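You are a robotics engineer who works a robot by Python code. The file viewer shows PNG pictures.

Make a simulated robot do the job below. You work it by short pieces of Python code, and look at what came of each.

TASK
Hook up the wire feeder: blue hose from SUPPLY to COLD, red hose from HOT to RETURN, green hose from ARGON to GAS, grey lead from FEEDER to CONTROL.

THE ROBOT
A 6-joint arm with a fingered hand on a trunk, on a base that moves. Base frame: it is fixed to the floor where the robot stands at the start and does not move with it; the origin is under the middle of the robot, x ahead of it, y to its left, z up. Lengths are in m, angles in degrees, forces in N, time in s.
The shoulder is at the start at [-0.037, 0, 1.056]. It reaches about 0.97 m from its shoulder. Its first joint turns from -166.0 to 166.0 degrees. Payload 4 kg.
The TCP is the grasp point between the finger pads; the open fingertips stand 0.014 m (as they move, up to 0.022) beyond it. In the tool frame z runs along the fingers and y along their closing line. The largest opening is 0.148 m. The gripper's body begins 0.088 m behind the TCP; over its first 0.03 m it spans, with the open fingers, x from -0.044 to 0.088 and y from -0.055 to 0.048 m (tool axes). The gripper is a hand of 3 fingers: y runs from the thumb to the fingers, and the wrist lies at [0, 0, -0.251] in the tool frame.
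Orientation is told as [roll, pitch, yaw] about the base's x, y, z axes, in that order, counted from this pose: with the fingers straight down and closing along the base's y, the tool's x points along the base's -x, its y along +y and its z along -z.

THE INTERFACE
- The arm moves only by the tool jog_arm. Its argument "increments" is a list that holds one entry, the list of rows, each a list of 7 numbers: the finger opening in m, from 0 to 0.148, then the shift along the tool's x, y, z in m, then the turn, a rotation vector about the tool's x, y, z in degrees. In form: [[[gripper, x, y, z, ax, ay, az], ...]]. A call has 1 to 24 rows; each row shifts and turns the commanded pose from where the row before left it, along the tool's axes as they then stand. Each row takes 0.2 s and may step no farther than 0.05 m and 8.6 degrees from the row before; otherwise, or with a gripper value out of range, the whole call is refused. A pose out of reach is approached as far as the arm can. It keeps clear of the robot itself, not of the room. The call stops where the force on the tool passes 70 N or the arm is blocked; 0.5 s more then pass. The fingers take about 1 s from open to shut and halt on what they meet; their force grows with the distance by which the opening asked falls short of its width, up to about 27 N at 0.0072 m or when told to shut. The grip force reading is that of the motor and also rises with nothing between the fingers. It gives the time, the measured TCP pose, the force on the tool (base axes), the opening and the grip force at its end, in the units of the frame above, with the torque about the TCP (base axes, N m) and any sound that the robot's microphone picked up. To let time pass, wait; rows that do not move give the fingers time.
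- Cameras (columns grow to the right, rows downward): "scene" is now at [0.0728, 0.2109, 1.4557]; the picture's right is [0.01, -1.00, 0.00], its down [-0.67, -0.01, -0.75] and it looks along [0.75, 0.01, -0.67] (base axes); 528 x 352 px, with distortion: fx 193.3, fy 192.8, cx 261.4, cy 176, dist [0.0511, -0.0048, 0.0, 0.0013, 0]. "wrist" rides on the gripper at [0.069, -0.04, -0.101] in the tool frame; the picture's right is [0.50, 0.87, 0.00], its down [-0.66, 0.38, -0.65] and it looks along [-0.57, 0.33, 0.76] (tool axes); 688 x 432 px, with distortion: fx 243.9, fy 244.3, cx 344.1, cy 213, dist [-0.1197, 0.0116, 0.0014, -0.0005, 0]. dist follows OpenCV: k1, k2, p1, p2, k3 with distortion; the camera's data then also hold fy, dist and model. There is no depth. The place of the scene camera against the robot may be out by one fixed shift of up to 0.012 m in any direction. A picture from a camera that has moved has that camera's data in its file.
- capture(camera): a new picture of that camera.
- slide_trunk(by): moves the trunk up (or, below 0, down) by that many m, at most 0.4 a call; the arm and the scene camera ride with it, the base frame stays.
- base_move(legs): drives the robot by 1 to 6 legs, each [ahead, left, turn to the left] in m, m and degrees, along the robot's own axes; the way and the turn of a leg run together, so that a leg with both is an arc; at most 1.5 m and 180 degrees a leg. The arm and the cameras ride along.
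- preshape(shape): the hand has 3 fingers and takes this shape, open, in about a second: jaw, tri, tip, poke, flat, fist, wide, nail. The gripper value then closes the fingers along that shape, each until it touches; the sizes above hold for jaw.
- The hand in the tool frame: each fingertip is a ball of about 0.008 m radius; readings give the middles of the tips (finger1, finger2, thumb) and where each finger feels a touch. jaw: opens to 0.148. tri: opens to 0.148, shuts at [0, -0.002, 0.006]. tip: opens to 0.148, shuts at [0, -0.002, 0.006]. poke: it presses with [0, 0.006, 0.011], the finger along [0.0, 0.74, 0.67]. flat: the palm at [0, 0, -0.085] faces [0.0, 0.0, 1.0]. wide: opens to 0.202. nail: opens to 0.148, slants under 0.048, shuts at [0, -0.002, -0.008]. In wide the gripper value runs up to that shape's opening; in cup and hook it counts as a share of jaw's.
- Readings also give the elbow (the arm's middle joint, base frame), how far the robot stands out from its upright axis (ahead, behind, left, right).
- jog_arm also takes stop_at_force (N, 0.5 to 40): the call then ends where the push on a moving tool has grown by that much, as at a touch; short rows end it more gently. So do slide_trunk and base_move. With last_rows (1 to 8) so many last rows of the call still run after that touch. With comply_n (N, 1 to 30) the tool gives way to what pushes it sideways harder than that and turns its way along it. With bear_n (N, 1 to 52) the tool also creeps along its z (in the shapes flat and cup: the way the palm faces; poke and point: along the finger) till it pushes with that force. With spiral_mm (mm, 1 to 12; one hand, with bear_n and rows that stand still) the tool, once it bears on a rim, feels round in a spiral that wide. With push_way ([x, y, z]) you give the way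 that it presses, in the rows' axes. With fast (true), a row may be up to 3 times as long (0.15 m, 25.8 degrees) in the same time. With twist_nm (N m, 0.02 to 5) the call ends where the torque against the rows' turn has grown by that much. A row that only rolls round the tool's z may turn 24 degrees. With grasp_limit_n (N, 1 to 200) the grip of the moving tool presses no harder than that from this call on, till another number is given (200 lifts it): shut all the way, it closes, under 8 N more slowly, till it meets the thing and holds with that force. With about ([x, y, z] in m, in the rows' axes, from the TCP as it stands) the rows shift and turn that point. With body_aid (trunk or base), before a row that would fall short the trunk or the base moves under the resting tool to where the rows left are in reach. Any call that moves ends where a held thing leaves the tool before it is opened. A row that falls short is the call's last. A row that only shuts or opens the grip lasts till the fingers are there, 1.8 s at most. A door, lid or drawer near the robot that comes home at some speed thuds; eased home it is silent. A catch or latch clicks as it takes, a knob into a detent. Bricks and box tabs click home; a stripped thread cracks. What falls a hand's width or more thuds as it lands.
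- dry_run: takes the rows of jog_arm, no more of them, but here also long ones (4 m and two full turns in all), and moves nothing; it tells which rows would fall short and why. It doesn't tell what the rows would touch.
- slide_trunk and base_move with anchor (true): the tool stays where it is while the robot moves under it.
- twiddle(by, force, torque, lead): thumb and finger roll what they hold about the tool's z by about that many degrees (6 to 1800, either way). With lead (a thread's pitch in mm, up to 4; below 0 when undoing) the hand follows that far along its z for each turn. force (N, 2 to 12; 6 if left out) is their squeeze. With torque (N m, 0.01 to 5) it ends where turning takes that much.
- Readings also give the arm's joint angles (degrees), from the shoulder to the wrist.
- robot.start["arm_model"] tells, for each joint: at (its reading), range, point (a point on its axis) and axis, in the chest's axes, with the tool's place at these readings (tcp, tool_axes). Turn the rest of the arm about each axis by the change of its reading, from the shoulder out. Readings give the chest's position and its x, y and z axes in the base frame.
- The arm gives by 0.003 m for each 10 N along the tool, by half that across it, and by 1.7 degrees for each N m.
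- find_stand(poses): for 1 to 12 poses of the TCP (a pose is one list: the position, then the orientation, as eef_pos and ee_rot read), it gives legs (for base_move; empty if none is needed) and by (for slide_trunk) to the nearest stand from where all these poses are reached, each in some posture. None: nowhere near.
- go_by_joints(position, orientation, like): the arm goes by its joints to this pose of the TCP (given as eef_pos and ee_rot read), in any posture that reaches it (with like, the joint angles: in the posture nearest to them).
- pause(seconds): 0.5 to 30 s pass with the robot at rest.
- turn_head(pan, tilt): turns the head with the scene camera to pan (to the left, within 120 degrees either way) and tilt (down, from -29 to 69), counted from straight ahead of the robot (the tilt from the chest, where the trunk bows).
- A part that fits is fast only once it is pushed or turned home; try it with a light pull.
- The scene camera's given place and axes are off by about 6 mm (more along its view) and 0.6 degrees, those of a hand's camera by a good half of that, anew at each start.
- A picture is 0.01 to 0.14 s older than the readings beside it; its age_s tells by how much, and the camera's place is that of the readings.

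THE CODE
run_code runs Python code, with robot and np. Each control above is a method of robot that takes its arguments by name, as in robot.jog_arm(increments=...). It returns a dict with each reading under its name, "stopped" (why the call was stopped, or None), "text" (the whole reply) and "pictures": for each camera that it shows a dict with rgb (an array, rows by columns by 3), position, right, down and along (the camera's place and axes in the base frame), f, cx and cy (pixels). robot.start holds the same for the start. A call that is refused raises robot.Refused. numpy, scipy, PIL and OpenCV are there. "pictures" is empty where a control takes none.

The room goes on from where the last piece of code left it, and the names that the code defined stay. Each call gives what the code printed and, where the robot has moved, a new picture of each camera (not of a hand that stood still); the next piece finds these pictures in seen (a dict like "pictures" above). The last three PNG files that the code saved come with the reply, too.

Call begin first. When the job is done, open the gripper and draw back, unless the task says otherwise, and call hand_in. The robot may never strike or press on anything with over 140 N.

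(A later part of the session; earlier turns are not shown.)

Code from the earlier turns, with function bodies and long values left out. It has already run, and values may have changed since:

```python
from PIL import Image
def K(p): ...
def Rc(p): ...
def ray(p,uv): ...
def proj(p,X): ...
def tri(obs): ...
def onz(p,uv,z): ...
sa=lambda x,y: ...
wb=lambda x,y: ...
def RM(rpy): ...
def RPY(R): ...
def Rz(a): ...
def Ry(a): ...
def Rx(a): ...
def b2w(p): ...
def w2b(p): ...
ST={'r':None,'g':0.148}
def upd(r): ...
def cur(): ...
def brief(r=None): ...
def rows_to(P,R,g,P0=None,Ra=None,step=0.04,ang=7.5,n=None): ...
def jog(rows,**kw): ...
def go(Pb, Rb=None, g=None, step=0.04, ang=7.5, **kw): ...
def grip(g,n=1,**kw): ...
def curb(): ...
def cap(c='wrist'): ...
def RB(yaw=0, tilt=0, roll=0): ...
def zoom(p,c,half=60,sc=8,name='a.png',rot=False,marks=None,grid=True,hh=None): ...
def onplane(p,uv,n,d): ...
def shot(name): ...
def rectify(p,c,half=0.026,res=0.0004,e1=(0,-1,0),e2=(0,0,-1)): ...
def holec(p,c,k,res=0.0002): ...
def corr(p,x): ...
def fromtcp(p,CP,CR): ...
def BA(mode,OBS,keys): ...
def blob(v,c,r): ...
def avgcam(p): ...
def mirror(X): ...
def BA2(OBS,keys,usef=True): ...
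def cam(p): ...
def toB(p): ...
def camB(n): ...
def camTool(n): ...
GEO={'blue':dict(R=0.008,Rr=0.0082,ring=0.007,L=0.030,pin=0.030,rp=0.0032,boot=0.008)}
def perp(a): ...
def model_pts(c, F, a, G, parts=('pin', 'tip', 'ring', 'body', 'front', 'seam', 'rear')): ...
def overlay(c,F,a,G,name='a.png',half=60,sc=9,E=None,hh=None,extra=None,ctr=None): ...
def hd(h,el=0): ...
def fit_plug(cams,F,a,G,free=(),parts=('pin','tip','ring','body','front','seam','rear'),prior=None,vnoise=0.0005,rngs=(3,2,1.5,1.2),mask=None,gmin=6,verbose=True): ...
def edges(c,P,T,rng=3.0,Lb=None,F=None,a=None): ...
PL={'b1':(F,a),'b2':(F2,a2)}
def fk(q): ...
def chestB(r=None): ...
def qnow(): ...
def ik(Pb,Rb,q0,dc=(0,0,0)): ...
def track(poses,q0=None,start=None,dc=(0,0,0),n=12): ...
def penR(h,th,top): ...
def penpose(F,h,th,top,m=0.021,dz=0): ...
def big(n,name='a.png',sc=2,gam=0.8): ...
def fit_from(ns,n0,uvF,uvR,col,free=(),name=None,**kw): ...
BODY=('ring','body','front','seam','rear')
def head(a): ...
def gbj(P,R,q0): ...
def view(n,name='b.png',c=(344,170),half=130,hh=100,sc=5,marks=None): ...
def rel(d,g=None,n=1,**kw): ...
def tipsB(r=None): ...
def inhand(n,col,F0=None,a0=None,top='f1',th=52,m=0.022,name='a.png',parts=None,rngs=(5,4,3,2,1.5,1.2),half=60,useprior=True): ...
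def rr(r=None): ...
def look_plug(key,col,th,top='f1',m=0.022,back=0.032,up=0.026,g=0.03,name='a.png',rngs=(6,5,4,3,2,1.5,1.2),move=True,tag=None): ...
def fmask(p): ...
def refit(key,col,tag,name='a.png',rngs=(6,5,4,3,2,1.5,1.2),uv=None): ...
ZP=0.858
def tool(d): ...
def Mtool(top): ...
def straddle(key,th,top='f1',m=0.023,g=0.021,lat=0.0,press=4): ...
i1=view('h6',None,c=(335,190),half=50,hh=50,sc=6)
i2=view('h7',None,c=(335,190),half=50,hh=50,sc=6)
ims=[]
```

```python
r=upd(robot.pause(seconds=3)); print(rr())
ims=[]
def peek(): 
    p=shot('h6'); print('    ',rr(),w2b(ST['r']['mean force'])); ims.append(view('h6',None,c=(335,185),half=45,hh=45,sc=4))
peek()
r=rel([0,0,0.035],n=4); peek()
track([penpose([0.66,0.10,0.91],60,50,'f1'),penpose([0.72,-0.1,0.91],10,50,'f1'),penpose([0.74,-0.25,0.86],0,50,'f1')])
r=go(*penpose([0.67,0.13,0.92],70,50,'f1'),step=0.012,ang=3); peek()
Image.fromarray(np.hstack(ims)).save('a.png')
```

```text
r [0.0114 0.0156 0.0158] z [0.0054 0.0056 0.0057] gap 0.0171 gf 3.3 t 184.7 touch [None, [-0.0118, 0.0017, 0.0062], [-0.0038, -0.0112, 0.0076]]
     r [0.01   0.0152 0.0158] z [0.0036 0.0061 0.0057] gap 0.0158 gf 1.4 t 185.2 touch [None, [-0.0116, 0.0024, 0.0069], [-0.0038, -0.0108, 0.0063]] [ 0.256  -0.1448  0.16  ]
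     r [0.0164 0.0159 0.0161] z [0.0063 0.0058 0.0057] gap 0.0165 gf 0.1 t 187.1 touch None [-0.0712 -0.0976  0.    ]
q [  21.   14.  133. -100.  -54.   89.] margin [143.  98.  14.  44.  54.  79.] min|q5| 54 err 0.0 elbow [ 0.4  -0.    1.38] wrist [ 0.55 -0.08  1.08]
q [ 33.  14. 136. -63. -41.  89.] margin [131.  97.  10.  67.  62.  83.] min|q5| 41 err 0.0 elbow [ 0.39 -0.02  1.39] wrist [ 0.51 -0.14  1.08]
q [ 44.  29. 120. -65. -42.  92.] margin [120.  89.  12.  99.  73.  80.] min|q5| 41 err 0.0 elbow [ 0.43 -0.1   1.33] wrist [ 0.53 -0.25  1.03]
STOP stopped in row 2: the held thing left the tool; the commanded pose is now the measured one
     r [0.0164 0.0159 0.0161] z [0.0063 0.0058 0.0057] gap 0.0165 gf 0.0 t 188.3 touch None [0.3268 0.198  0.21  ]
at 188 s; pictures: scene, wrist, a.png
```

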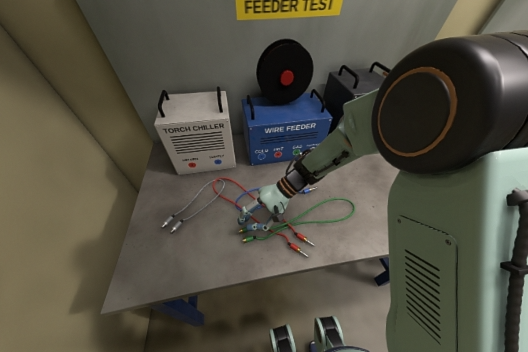

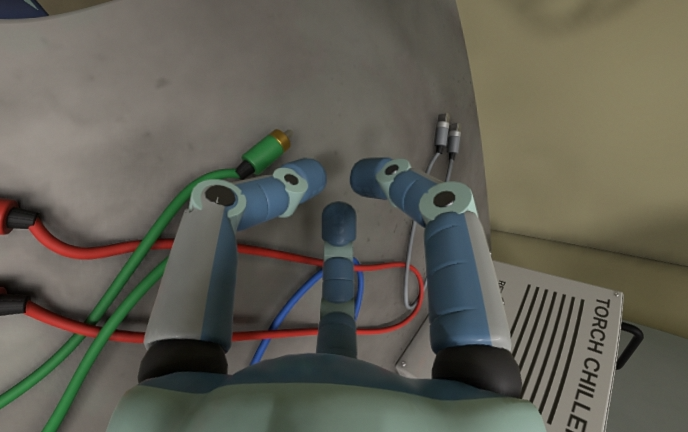

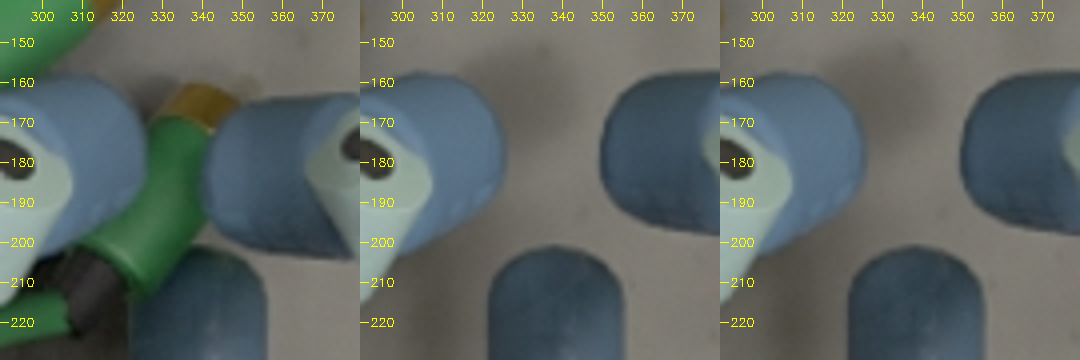

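```python
F,a=look_plug('g1','green',55,m=0.022,g=0.03,rngs=(9,7,5,4,3,2,1.5,1.2),name='b.png')
```

```text
F [0.6213 0.2526 0.8579] a [-0.1879  0.9822  0.0031] head 100.8 el 0.2 {} sd [0.0002 0.0004 0.0004] [0.5 0.6] cost 4.4 n [59]
at 190 s; pictures: scene, wrist, b.png
```

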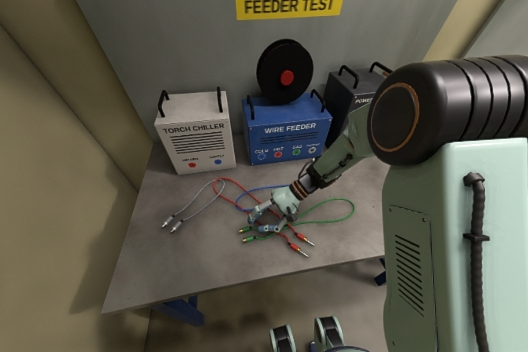

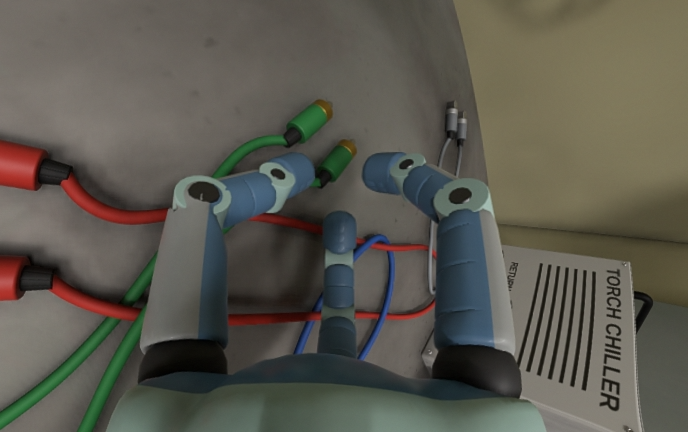

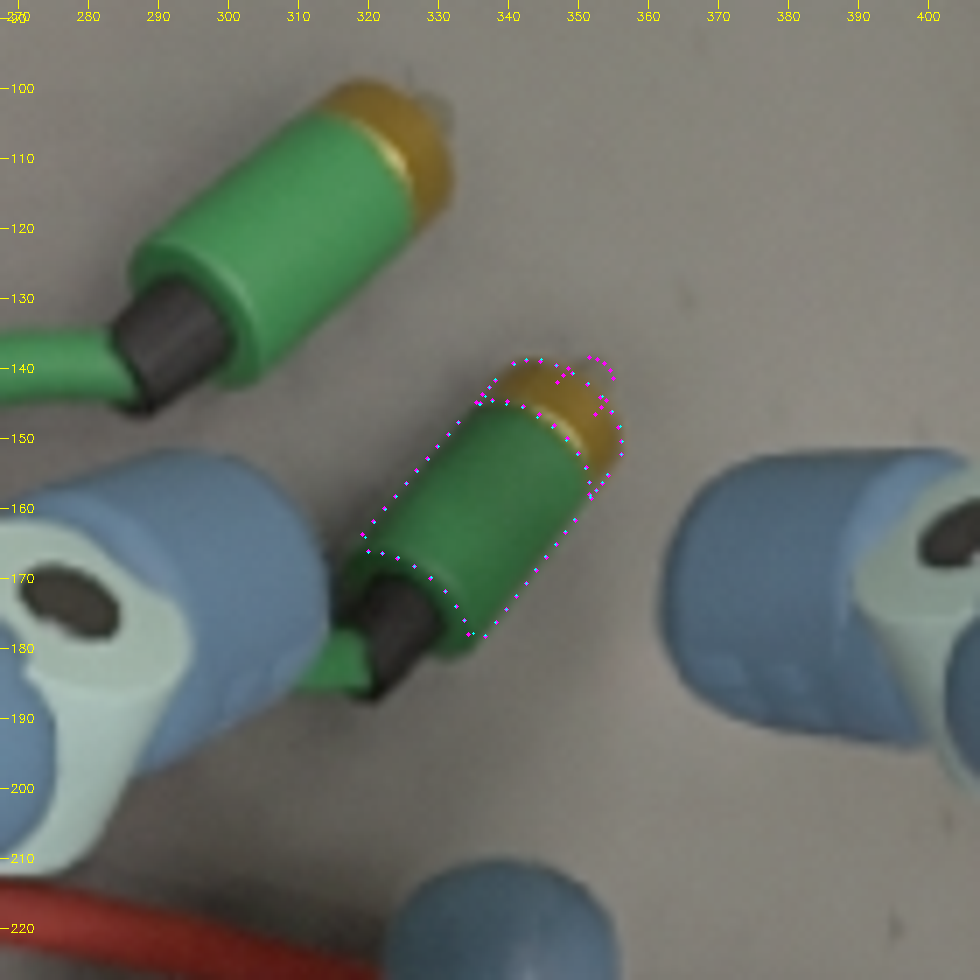

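```python
r=straddle('g1',58,m=0.022,lat=0,g=0.021,press=3)
ims=[]
r=grip(0.021,3,bear_n=4,push_way=tool([0,0,-1]),grasp_limit_n=4)
r=grip(0.0,3,grasp_limit_n=4,bear_n=4,push_way=tool([0,0,-1])); print(rr())
peek(); print(tipsB())
r=rel([0,0,0.012],n=3); print(rr()); peek()
if not r['stopped']:
    r=upd(robot.pause(seconds=12)); peek(); print(tipsB())
Image.fromarray(np.hstack(ims)).save('a.png')
```

```text
r [0.0181 0.0184 0.0196] z [0.0058 0.0054 0.0067] gap 0.0206 gf 0.2 t 191.3 touch None
STOP stopped in row 7: the force on the tool changed by as much as was asked; the commanded pose now lies on the row's line, as far along as the tool got
[[0.6227 0.2437 0.8832]
 [0.6417 0.2321 0.8601]
 [0.6111 0.2264 0.8601]]
r [0.0181 0.0184 0.0179] z [0.0058 0.0054 0.0055] gap 0.0209 gf 0.1 t 194.7 touch [None, None, [-0.0053, -0.0185, 0.0142]]
r [0.008  0.0157 0.0168] z [0.0074 0.0068 0.006 ] gap 0.0126 gf 4.6 t 196.6 touch [[0.0019, 0.0013, 0.0105], [-0.0112, 0.0024, 0.0068], [-0.0032, -0.0152, 0.0113]]
     r [0.0063 0.0157 0.0162] z [0.006  0.0065 0.0045] gap 0.0129 gf 4.5 t 197.3 touch [[0.0022, 0.0014, 0.0102], [-0.011, 0.0037, 0.0066], [-0.003, -0.0095, 0.0051]] [ 0.2722 -0.0664  3.    ]
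[[0.6258 0.2374 0.8702]
 [0.6395 0.2335 0.8591]
 [0.612  0.226  0.8592]]
r [0.0035 0.0158 0.0159] z [0.0045 0.0048 0.006 ] gap 0.0129 gf 2.8 t 198.1 touch [[-0.0019, -0.0008, 0.008], [-0.0116, 0.0017, 0.0059], [-0.0046, -0.0104, 0.0056]]
     r [0.0035 0.0158 0.0159] z [0.0045 0.0048 0.006 ] gap 0.0125 gf 3.0 t 198.8 touch [[-0.002, -0.001, 0.0081], [-0.011, 0.0017, 0.006], [-0.0056, -0.0112, 0.0064]] [ 0.2921 -0.0195 -0.24  ]
     r [0.0025 0.0159 0.015 ] z [0.0043 0.0059 0.0051] gap 0.0117 gf 2.4 t 211.6 touch [[-0.0032, -0.0021, 0.0066], [-0.0102, 0.0018, 0.0061], [-0.0039, -0.0114, 0.0055]] [ 0.0743 -0.0358 -0.47  ]
[[0.6251 0.2338 0.8798]
 [0.6402 0.2328 0.8706]
 [0.6138 0.227  0.8708]]
at 212 s; pictures: scene, wrist, a.png
```

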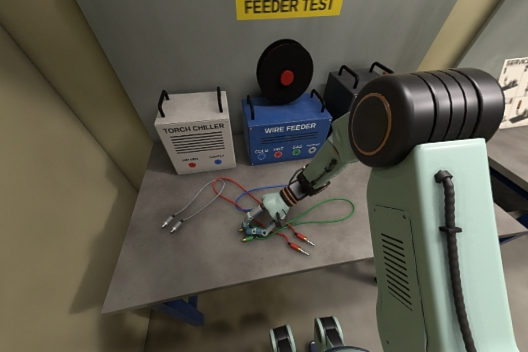

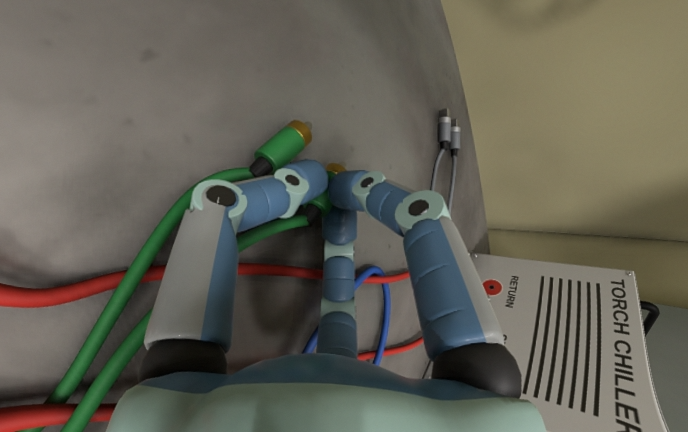

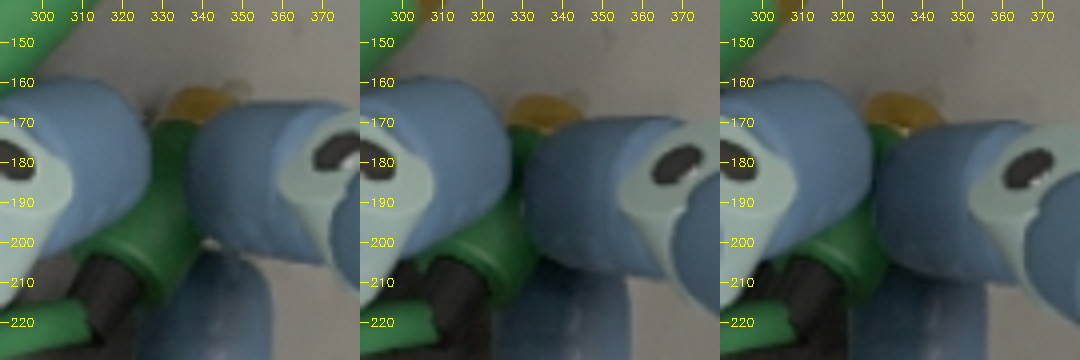

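```python
r=rel([0,0,-0.012],n=6,stop_at_force=2.0); 
r=grip(0.026,2); r=rel([0,0,0.022],n=2,g=0.026)
F,a=look_plug('g1','green',55,m=0.022,g=0.03,rngs=(9,7,5,4,3,2,1.5,1.2),name='b.png')
r=straddle('g1',55,m=0.022,lat=0,g=0.021,press=3)
ims=[]
r=grip(0.021,3,bear_n=4,push_way=tool([0,0,-1]),grasp_limit_n=4)
r=grip(0.012,3,grasp_limit_n=4,bear_n=4,push_way=tool([0,0,-1])); print(rr())
peek(); print(tipsB())
r=rel([0,0,0.012],n=3); print(rr()); peek()
if not r['stopped']:
    for i in range(4): r=upd(robot.pause(seconds=3)); print(rr())
    peek(); print(tipsB())
Image.fromarray(np.hstack(ims)).save('a.png')
```

```text
STOP stopped in row 6: the force on the tool changed by as much as was asked; the commanded pose now lies on the row's line, as far along as the tool got
F [0.6205 0.2511 0.8576] a [-0.1631  0.9865 -0.0123] head 99.4 el -0.7 {} sd [0.0002 0.0004 0.0004] [0.6 0.6] cost 4.1 n [53]
r [0.018  0.0179 0.0189] z [0.0066 0.0062 0.0059] gap 0.0216 gf 0.1 t 218.5 touch None
STOP stopped in row 8: the force on the tool changed by as much as was asked; the commanded pose now lies on the row's line, as far along as the tool got
[[0.6231 0.2431 0.881 ]
 [0.6413 0.2302 0.8596]
 [0.6101 0.2249 0.8588]]
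r [0.018  0.0179 0.0184] z [0.0066 0.0062 0.0064] gap 0.0216 gf 0.0 t 222.0 touch [None, None, [-0.0046, -0.0187, 0.0136]]
r [0.0119 0.0166 0.0154] z [0.0038 0.0067 0.0058] gap 0.0160 gf 3.2 t 224.2 touch [None, [-0.0102, 0.0044, 0.0059], [-0.0038, -0.0128, 0.0101]]
     r [0.0105 0.0153 0.0152] z [0.0029 0.0063 0.0046] gap 0.0175 gf 3.2 t 224.7 touch [None, [-0.0098, 0.0038, 0.0052], [-0.0029, -0.0122, 0.0081]] [-0.9694 -0.0959  2.4   ]
[[0.6226 0.2357 0.8758]
 [0.6379 0.2312 0.8601]
 [0.6115 0.2248 0.86  ]]
r [0.0121 0.0153 0.0153] z [0.0042 0.0063 0.0061] gap 0.0161 gf 2.8 t 225.9 touch [None, [-0.0106, 0.0033, 0.0055], [-0.004, -0.0099, 0.0057]]
     r [0.0121 0.0153 0.0153] z [0.0042 0.0063 0.0061] gap 0.0161 gf 3.2 t 226.6 touch [None, [-0.0111, 0.0039, 0.0063], [-0.003, -0.0103, 0.0058]] [ 0.1892 -0.1718 -0.42  ]
r [0.0121 0.0152 0.0162] z [0.0042 0.0056 0.0061] gap 0.0154 gf 3.0 t 229.9 touch [None, [-0.0107, 0.0035, 0.0069], [-0.0028, -0.0111, 0.0064]]
r [0.0121 0.0152 0.0162] z [0.0042 0.0056 0.0061] gap 0.0154 gf 3.3 t 232.9 touch [None, [-0.0103, 0.0027, 0.0058], [-0.0025, -0.0114, 0.0059]]
r [0.0121 0.0159 0.0162] z [0.0042 0.0051 0.0061] gap 0.0154 gf 3.1 t 235.9 touch [None, [-0.0114, 0.0042, 0.0058], [-0.0032, -0.0096, 0.0063]]
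r [0.0121 0.0173 0.0162] z [0.0042 0.0055 0.0061] gap 0.0153 gf 3.3 t 239.1 touch [None, [-0.0111, 0.002, 0.0064], [-0.0031, -0.0107, 0.0064]]
     r [0.0121 0.0173 0.0162] z [0.0042 0.0055 0.0061] gap 0.0153 gf 3.2 t 239.6 touch [None, [-0.0108, 0.0037, 0.0053], [-0.0024, -0.01, 0.0065]] [ 0.0536  0.4076 -0.31  ]
[[0.6242 0.2364 0.8868]
 [0.641  0.2284 0.8695]
 [0.6122 0.224  0.8688]]
at 240 s; pictures: scene, wrist, b.png, a.png
```

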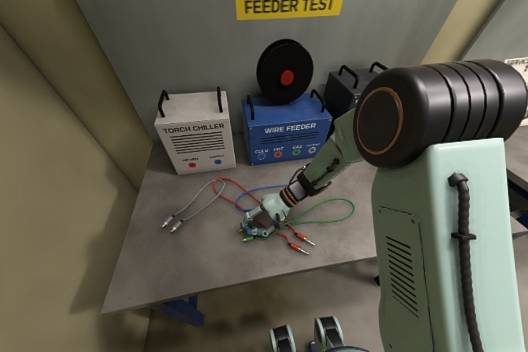

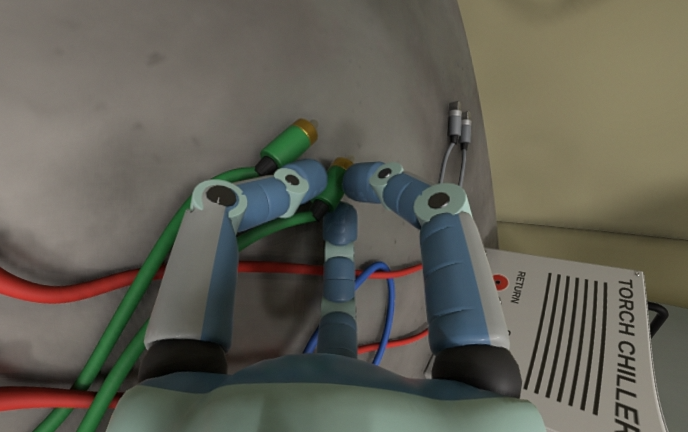

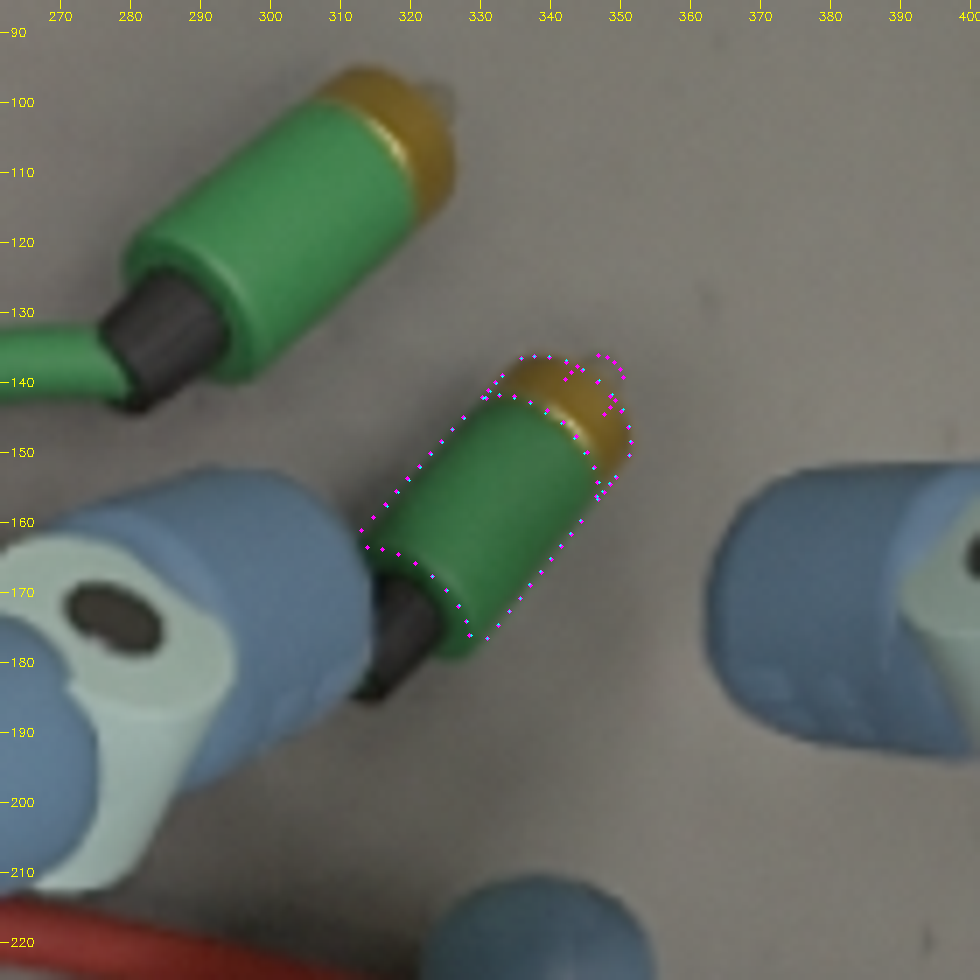

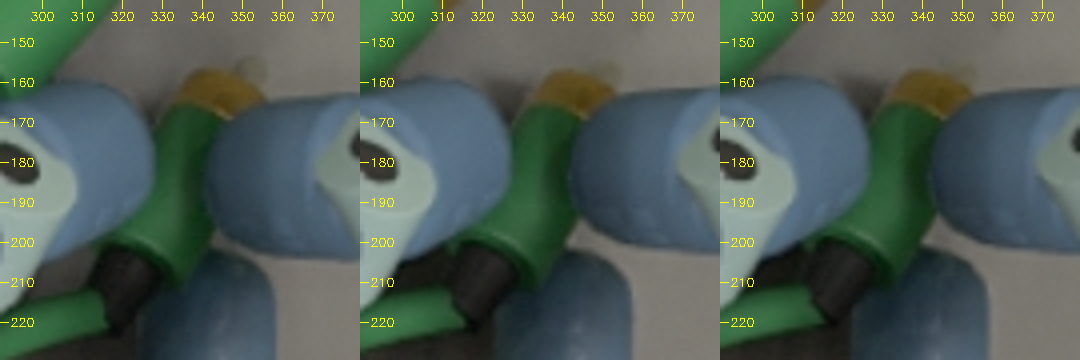

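```python
ims=[]
Fh,ah=inhand('h6','green',th=55,name='b.png',half=45)
r=rel([0,0,0.035],n=6); peek()
def held(): 
    t=ST['r'].get('touch'); return bool(t) and sum(x is not None for x in t)>=2
for F_,h in [([0.67,0.13,0.915],70),([0.70,0.0,0.92],35)]:
    if not held(): break
    r=go(*penpose(F_,h,55,'f1'),step=0.008,ang=2.5); peek()
Image.fromarray(np.hstack(ims)).save('a.png')
```

```text
F [-0.0042  0.0006  0.0289] a [0.1946 0.2045 0.9593] head 46.4 el 73.6 {} sd [0.0008 0.0007 0.0017] [1.4 1. ] cost 0.6 n [17]
 theta 74.2 yaw 4.6 m 0.0237 lat 0.0019 M above axis 0.0015 tip dists [0.0216, 0.0147, 0.0146] tip s [-0.0197, -0.0228, -0.0246]
     r [0.0121 0.0173 0.0162] z [0.0042 0.0055 0.0061] gap 0.0153 gf 3.5 t 241.5 touch [None, [-0.0107, 0.0036, 0.0059], [-0.0024, -0.0101, 0.0062]] [-0.0178 -0.3333 -0.26  ]
     r [0.0121 0.0173 0.0162] z [0.0042 0.0055 0.0061] gap 0.0153 gf 3.0 t 245.7 touch [None, [-0.0107, 0.0034, 0.0061], [-0.0036, -0.011, 0.0061]] [-0.039   0.3552 -0.49  ]
     r [0.0121 0.0173 0.0162] z [0.0042 0.0055 0.0061] gap 0.0153 gf 2.5 t 249.9 touch [None, [-0.0105, 0.0029, 0.0062], [-0.0029, -0.0114, 0.0066]] [-0.1564  0.0834 -0.4   ]
at 250 s; pictures: scene, wrist, b.png, a.png
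```

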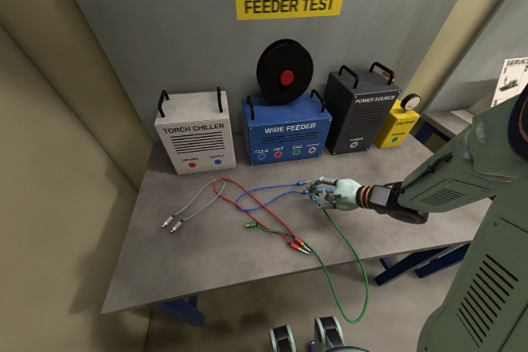

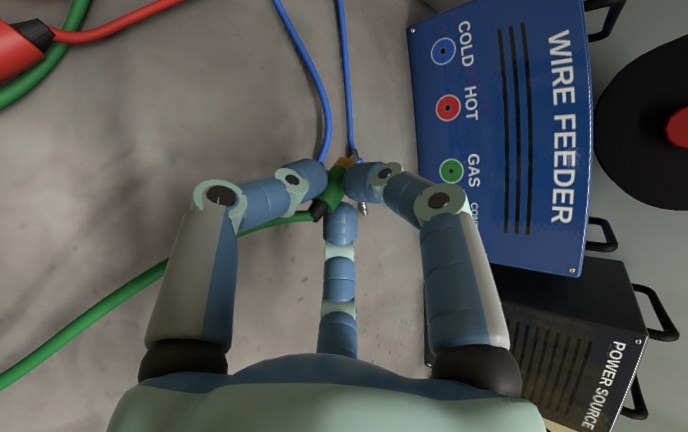

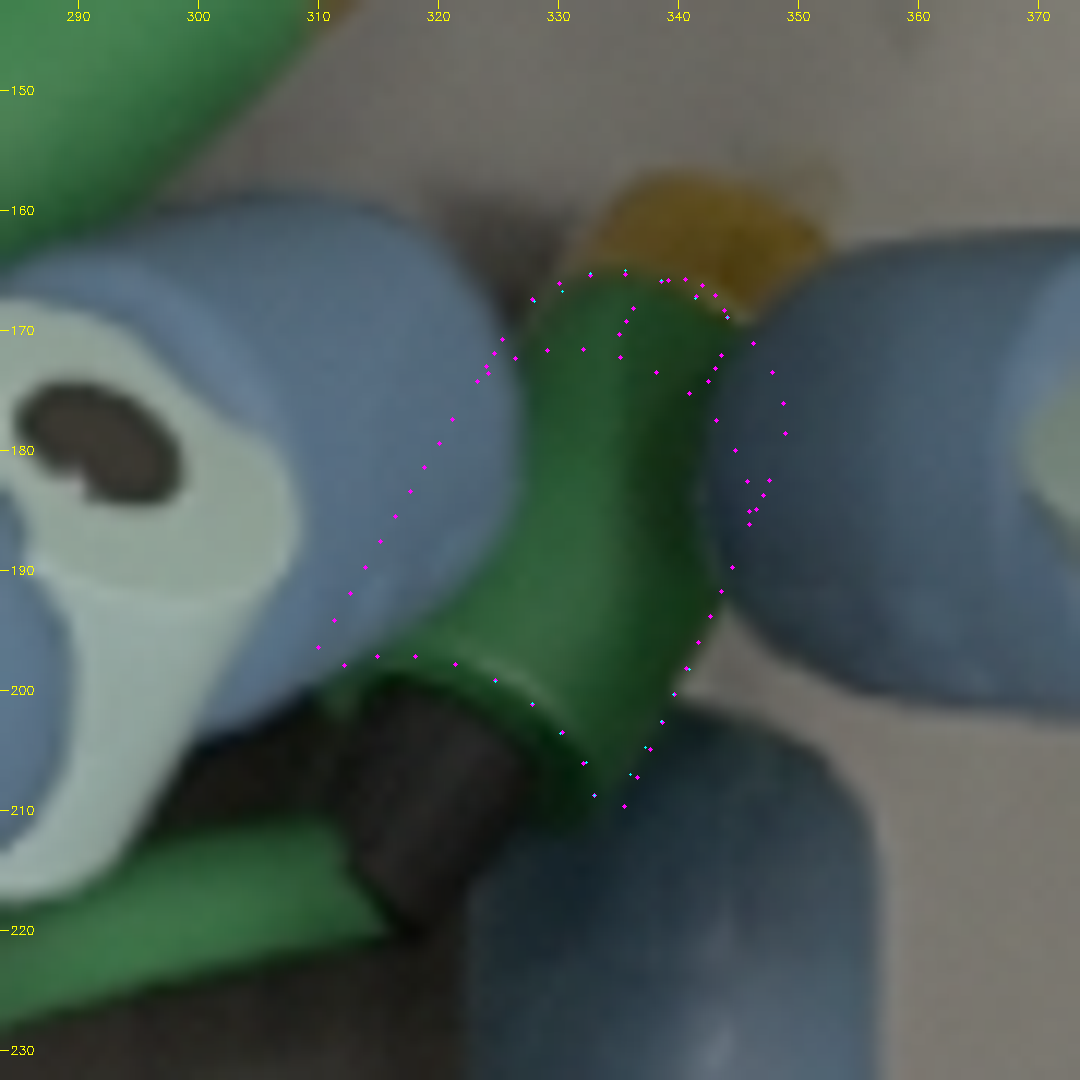

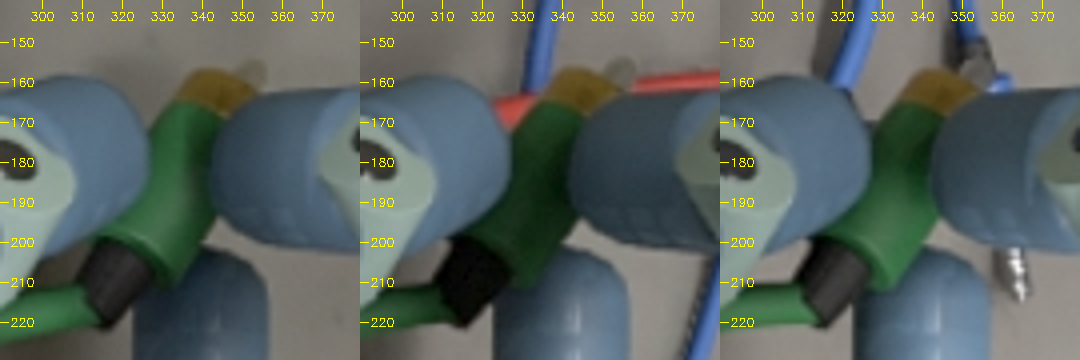

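```python
def scn(name='c.png',box=(130,110,450,340),sc=4):
    p=cap('scene'); im=Image.fromarray((255*(p['rgb']/255.)**0.8).astype(np.uint8)).crop(box); im=im.resize((im.width*sc,im.height*sc),Image.BICUBIC)
    if name: im.save(name)
    return p,np.array(im)
p,i1=scn(None,box=(200,150,420,340),sc=3)
ims=[]
track([penpose([0.80,-0.16,0.92],45,55,'f1'),penpose([0.80,-0.36,0.92],30,55,'f1')])
r=go(*penpose([0.80,-0.16,0.92],45,55,'f1'),step=0.008,ang=2.5); peek()
p,i2=scn(None,box=(200,150,420,340),sc=3)
Image.fromarray(np.hstack([i1,i2])).save('a.png')
```

```text
q [  41.   37.   92. -108.  -68.  109.] margin [123.  81.  15.  56.  47.  63.] min|q5| 54 err 0.0 elbow [ 0.46 -0.12  1.3 ] wrist [ 0.64 -0.32  1.07]
q [  54.   51.   66. -111.  -72.  123.] margin [110.  67.  57.  53.  43.  49.] min|q5| 68 err 0.0 elbow [ 0.44 -0.21  1.23] wrist [ 0.6  -0.47  1.07]
     r [0.0121 0.0173 0.015 ] z [0.0042 0.0055 0.0052] gap 0.0162 gf 2.9 t 255.7 touch [None, [-0.0113, 0.0038, 0.0055], [-0.0023, -0.0101, 0.0062]] [-0.1463  0.1323 -0.29  ]
at 256 s; pictures: scene, wrist, a.png
```

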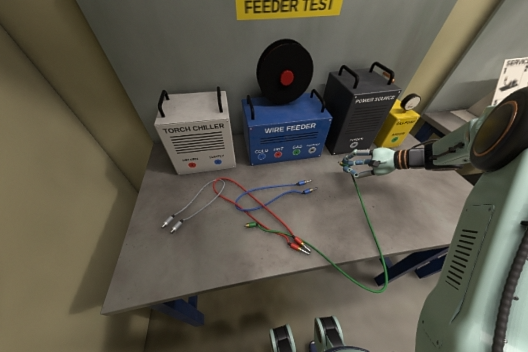

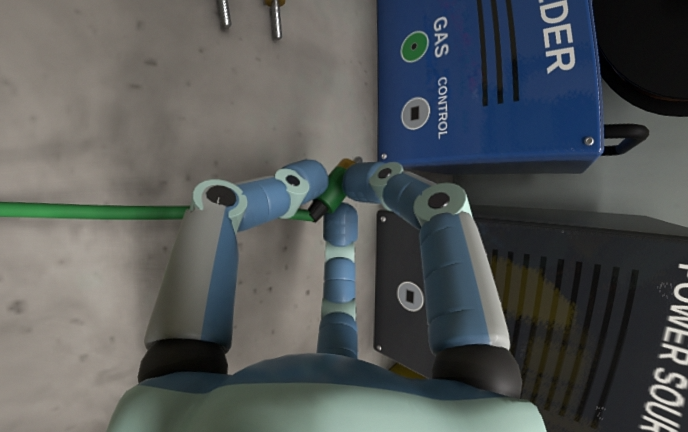

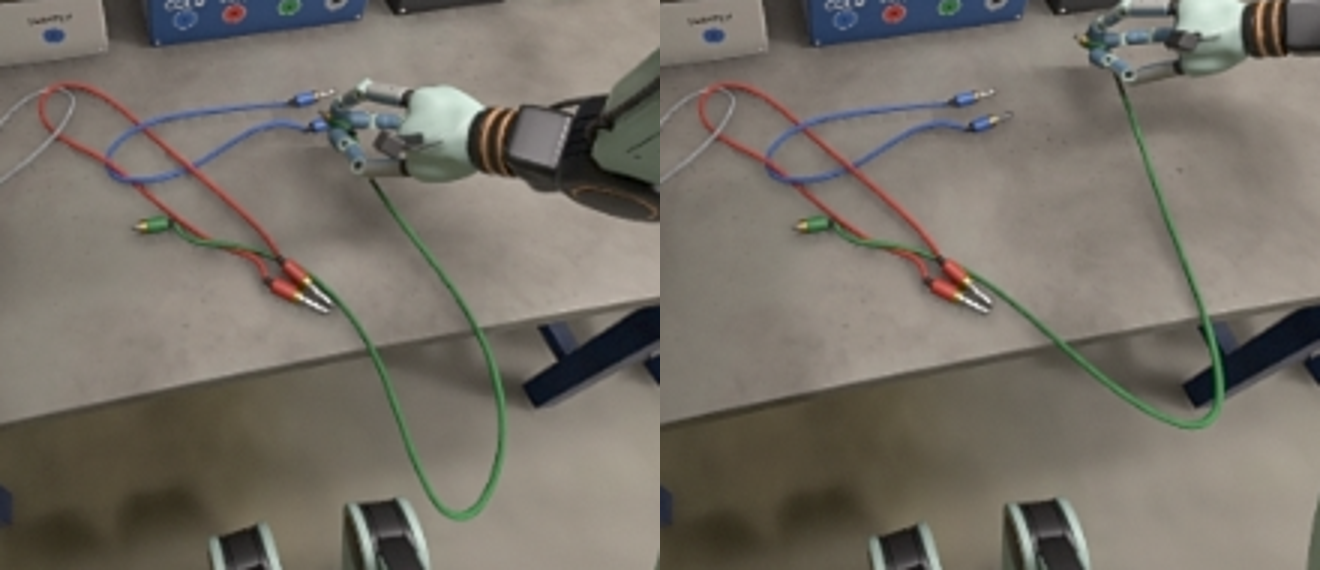

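```python
track([penpose([0.78,-0.18,0.91],88,55,'f1'),penpose([0.78,-0.18,0.86],88,55,'f1')])
ims=[]
r=go(*penpose([0.78,-0.18,0.91],88,55,'f1'),step=0.008,ang=2.5); peek(); print(r['joint angles'])
p,i2=scn('a.png')
```

```text
q [  39.   66.   33. -131. -110.  112.] margin [122.  52.  31.  33.   5.  60.] min|q5| 71 err 0.0 elbow [ 0.51 -0.18  1.13] wrist [ 0.77 -0.41  1.06]
q [  39.   70.   32. -132. -107.  109.] margin [125.  48.  30.  32.   5.  60.] min|q5| 107 err 0.0 elbow [ 0.52 -0.19  1.1 ] wrist [ 0.77 -0.41  1.01]
     r [0.0121 0.0173 0.015 ] z [0.0042 0.0055 0.0052] gap 0.0162 gf 2.9 t 260.1 touch [None, [-0.011, 0.0039, 0.0054], [-0.0043, -0.0099, 0.006]] [ 0.1376  0.3698 -0.24  ]
[39.4, 66.4, 0.0, 31.7, -130.7, -110.2, 112.2]
at 260 s; pictures: scene, wrist, a.png
```

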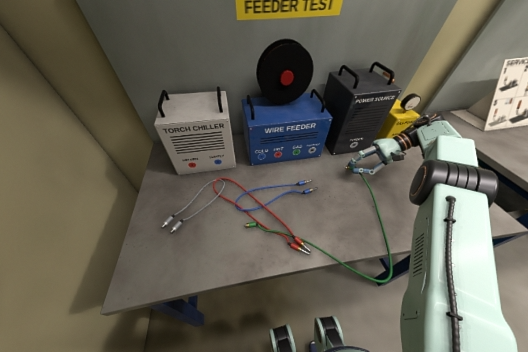

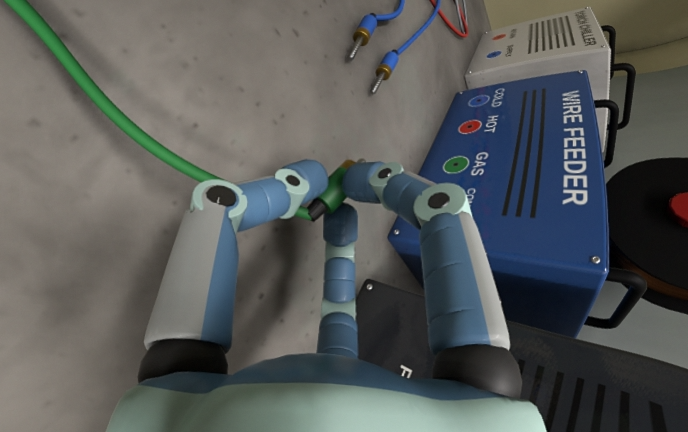

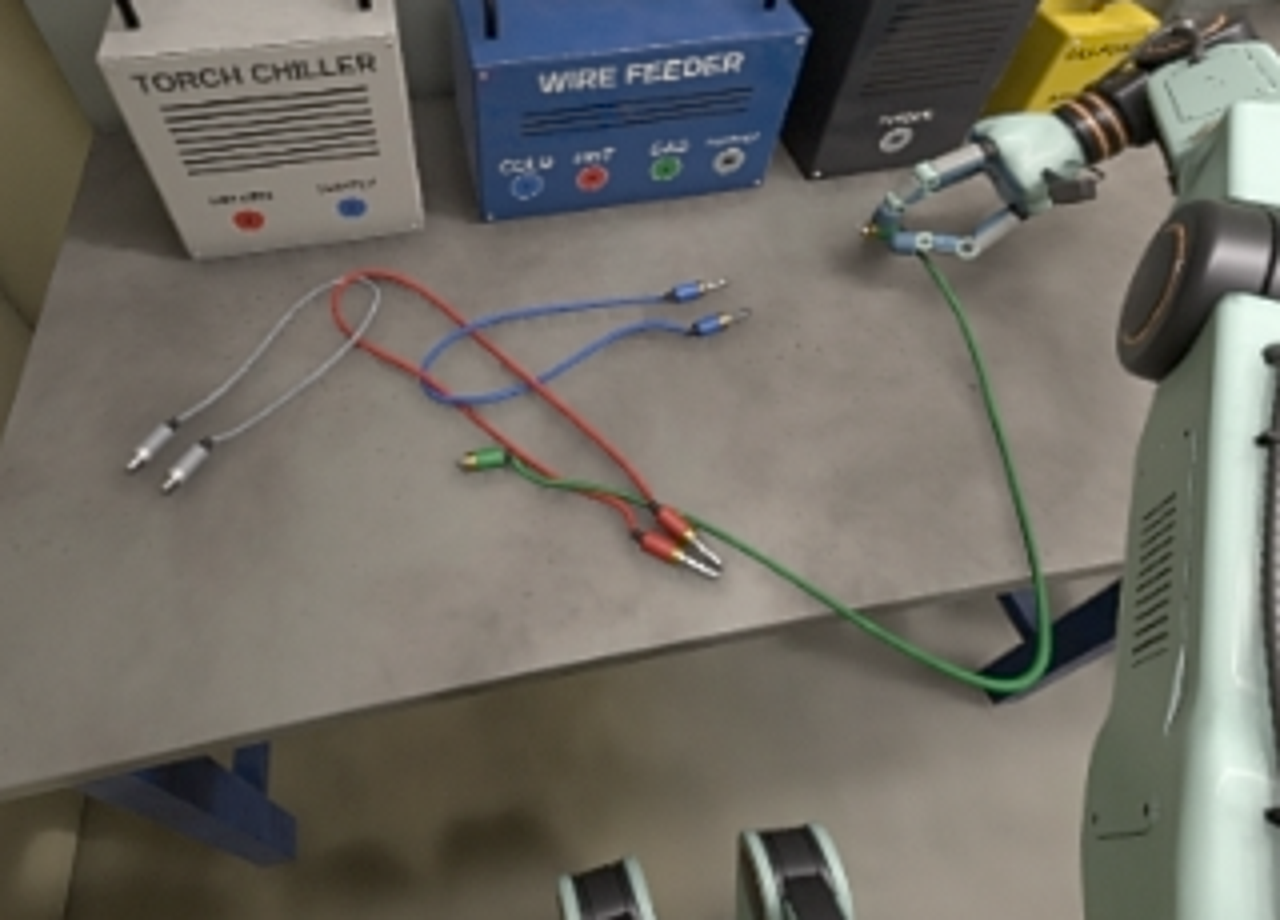

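```python
track([penpose([0.78,-0.25,0.91],40,55,'f1'),penpose([0.80,-0.40,0.91],15,55,'f1'),penpose([0.80,-0.40,0.86],15,55,'f1')])
ims=[]
r=go(*penpose([0.78,-0.25,0.91],40,55,'f1'),step=0.008,ang=2.5); peek()
r=go(*penpose([0.80,-0.40,0.905],15,55,'f1'),step=0.008,ang=2.5); peek(); print(r['joint angles'])
upd(robot.turn_head(pan=-22,tilt=50))
p,i2=scn('a.png')
```

```text
q [  49.   42.   84. -110.  -71.  110.] margin [115.  55.  38.  34.  10.  61.] min|q5| 71 err 0.0 elbow [ 0.45 -0.17  1.27] wrist [ 0.61 -0.4   1.06]
q [  54.   48.   74. -102.  -60.  123.] margin [110.  70.  63.  54.  45.  49.] min|q5| 60 err 0.0 elbow [ 0.43 -0.2   1.25] wrist [ 0.58 -0.46  1.06]
q [  54.   52.   74. -100.  -58.  118.] margin [110.  66.  72.  62.  55.  49.] min|q5| 58 err 0.0 elbow [ 0.44 -0.21  1.22] wrist [ 0.58 -0.46  1.01]
     r [0.0121 0.0173 0.0156] z [0.0042 0.0055 0.0055] gap 0.0153 gf 3.0 t 264.9 touch [None, [-0.0109, 0.0042, 0.0066], [-0.0039, -0.0108, 0.0063]] [ 0.2192 -0.0759 -0.36  ]
     r [0.0121 0.0173 0.0156] z [0.0042 0.0055 0.0055] gap 0.0153 gf 3.3 t 269.4 touch [None, [-0.0102, 0.0047, 0.007], [-0.0031, -0.011, 0.0064]] [ 0.0621  0.2016 -0.34  ]
[54.5, 48.1, 0.0, 74.3, -102.1, -59.6, 122.9]
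at 271 s; pictures: scene, wrist, a.png
```

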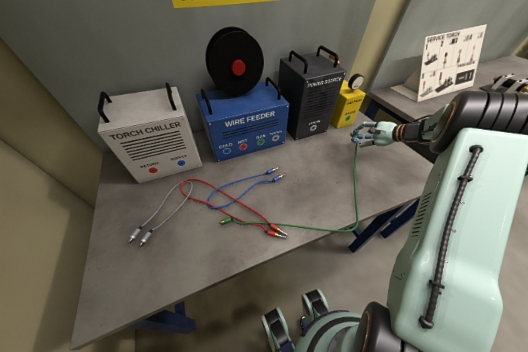

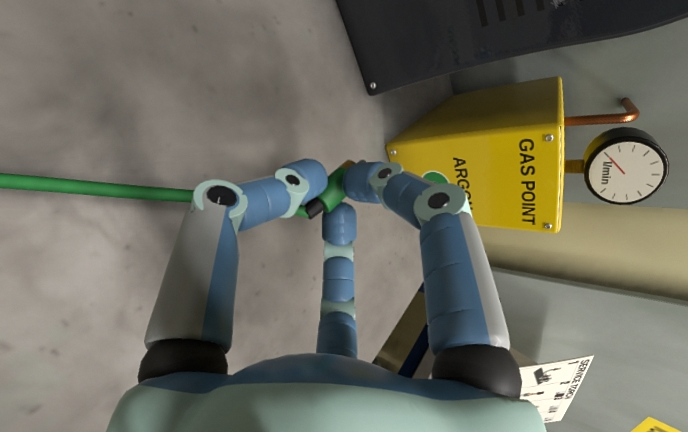

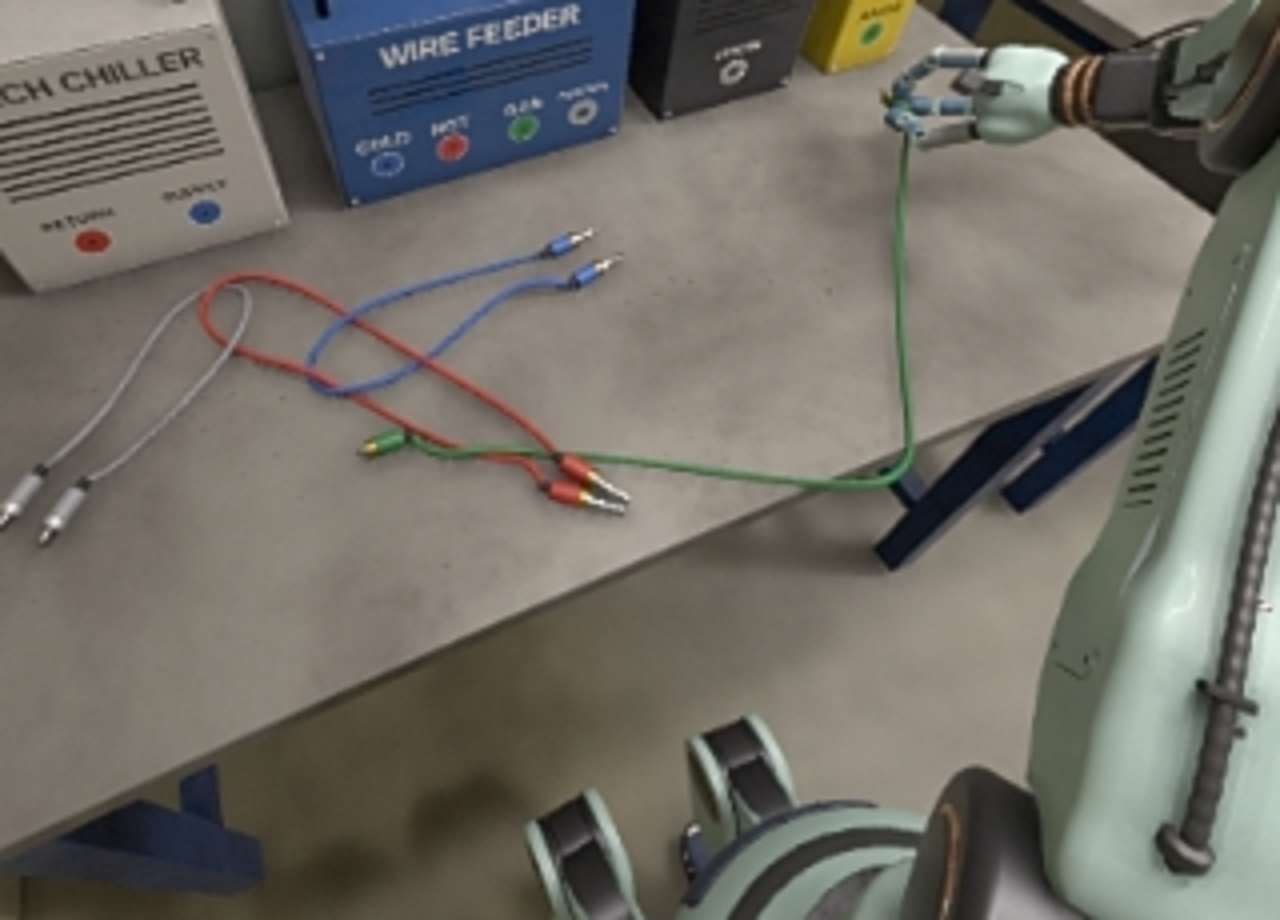

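```python
ims=[]; peek()
r=rel([0,0,-0.035],n=5); r=rel([0,0,-0.016],n=8,stop_at_force=2.0); print(tipsB()); peek()
r=grip(0.028,2); peek()
r=rel(np.array([0,0,0.028])-0.03*hd(15),n=3,g=0.03)
PL['g1']=(np.array([0.80,-0.40,ZP]),hd(15)); p=shot('g1p'); 
Image.fromarray(np.hstack(ims)).save('b.png')
p,i2=scn('a.png')
```

```text
r [0.0121 0.0108 0.0133] z [0.0042 0.0032 0.0045] gap 0.0143 gf 2.1 t 274.6 touch None [-0.1009 -0.1425 -0.27  ]
STOP stopped in row 1: the held thing left the tool; the commanded pose is now the measured one
[[ 0.7906 -0.4022  0.9091]
 [ 0.7821 -0.4169  0.892 ]
 [ 0.7761 -0.3939  0.8913]]
     r [0.0143 0.0137 0.0138] z [0.0061 0.006  0.0065] gap 0.0115 gf 0.1 t 278.0 touch None [ 0.172  -0.4031  0.12  ]
     r [0.0227 0.022  0.0218] z [0.0061 0.0056 0.0061] gap 0.0266 gf 0.1 t 279.6 touch None [-0.0027 -0.1118  0.23  ]
at 281 s; pictures: scene, wrist, b.png, a.png
```

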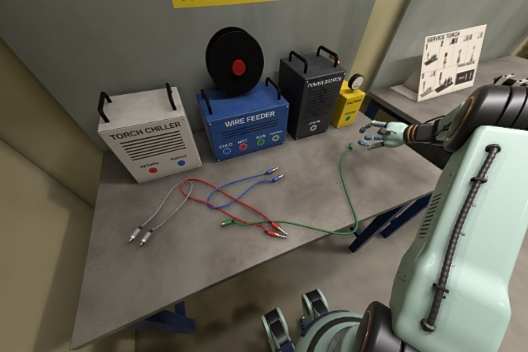

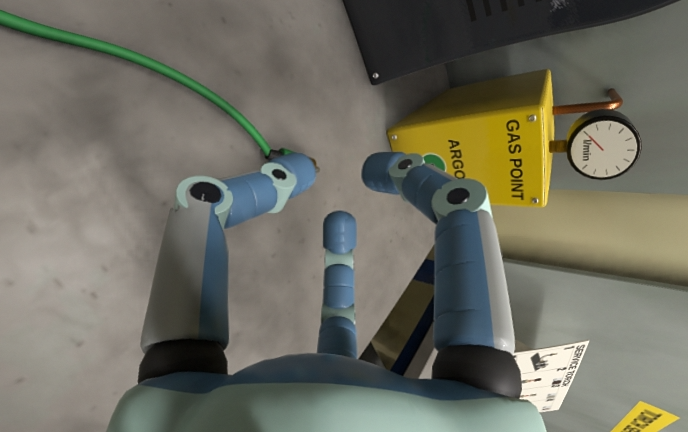

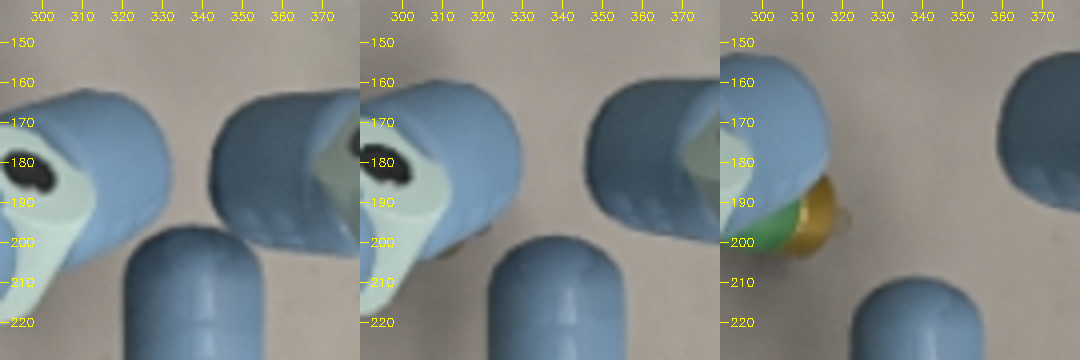

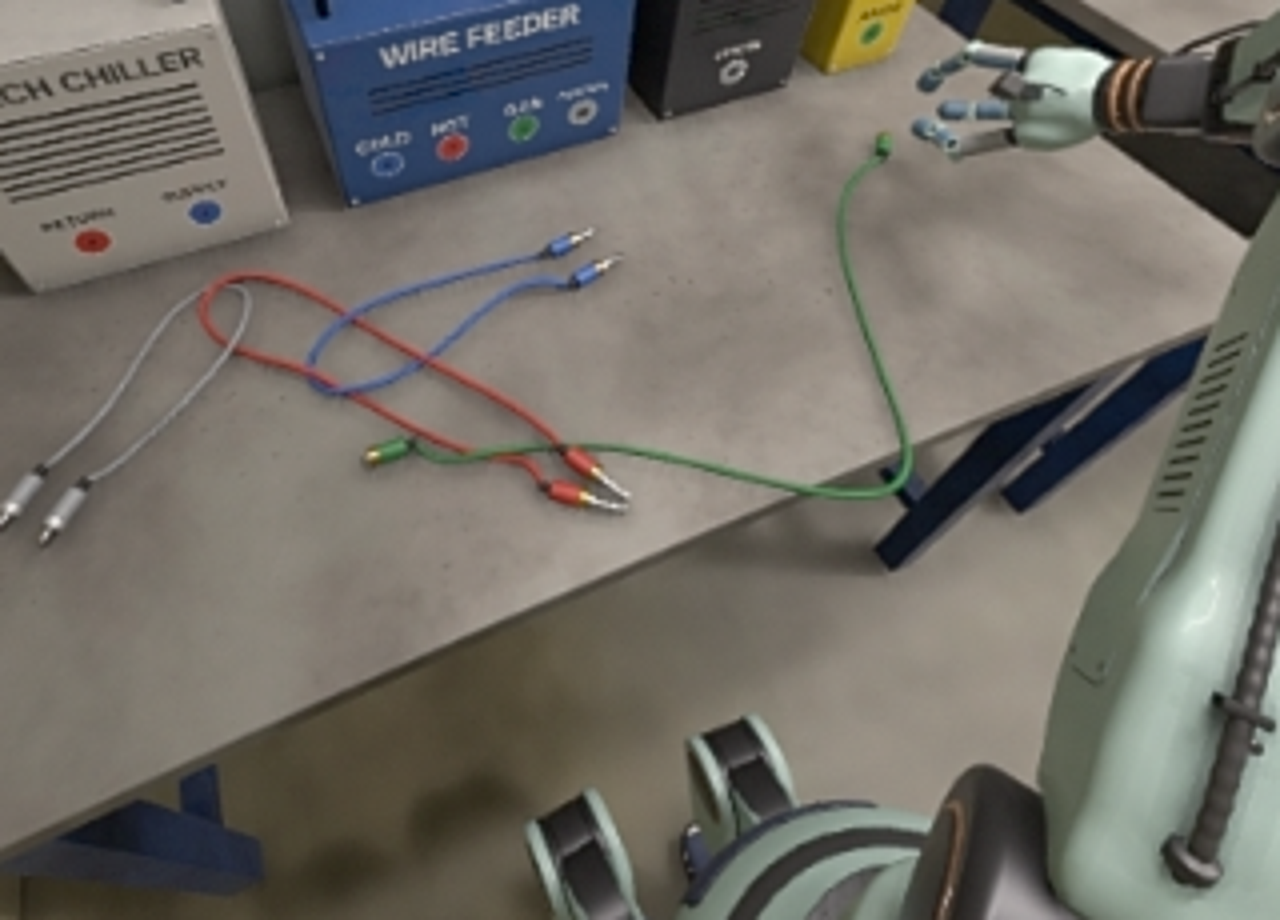

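```python
GEO['grey']=dict(GEO['blue'],pin=0.015,rp=0.0)
F,a,G,i1=fit_from(['y1','y2'],'y1',(369,110),(321,126),'grey',parts=BODY); PL['y2']=(F,a)
F,a,G,i2=fit_from(['y1','y2'],'y1',(385,163),(344,177),'grey',parts=BODY); PL['y1']=(F,a)
Image.fromarray(np.vstack([i1,i2])).save('a.png')
r=go(curb()[0]+[-0.03,0.03,0.12],None)
r=go([0.70,-0.1,1.06],penR(0,55,'f1'))
upd(robot.turn_head(pan=0,tilt=52))
r=gbj([0.66,0.20,1.06],RB(-30,0),[-20,10,110,0,60,-80])
```

```text
F [0.6692 0.463  0.857 ] a [-0.7633  0.6456 -0.0236] head 139.8 el -1.4 {} sd [0.0004 0.0004 0.0006] [0.3 0.6] cost 22.8 n [59, 58]
F [0.6939 0.4926 0.8574] a [-0.7672  0.6413 -0.0049] head 140.1 el -0.3 {} sd [0.0005 0.0004 0.0007] [0.3 0.6] cost 20.2 n [59, 59]
ik [-22.   5.  98.  -4.  67. -37.] 5.5398661526792875e-11
t 288.8 posB [0.6602 0.1997 1.0587] rpy [0.0, 0.0, -18.4] F_B [-0.2  0.   0.4] T_B [ 0.01 -0.    0.03] gap 0.0291 gf 0.1 stop None
[-22.5, 5.0, 0.0, 98.2, -4.4, 67.5, -36.7]
at 289 s; pictures: scene, wrist, a.png
```

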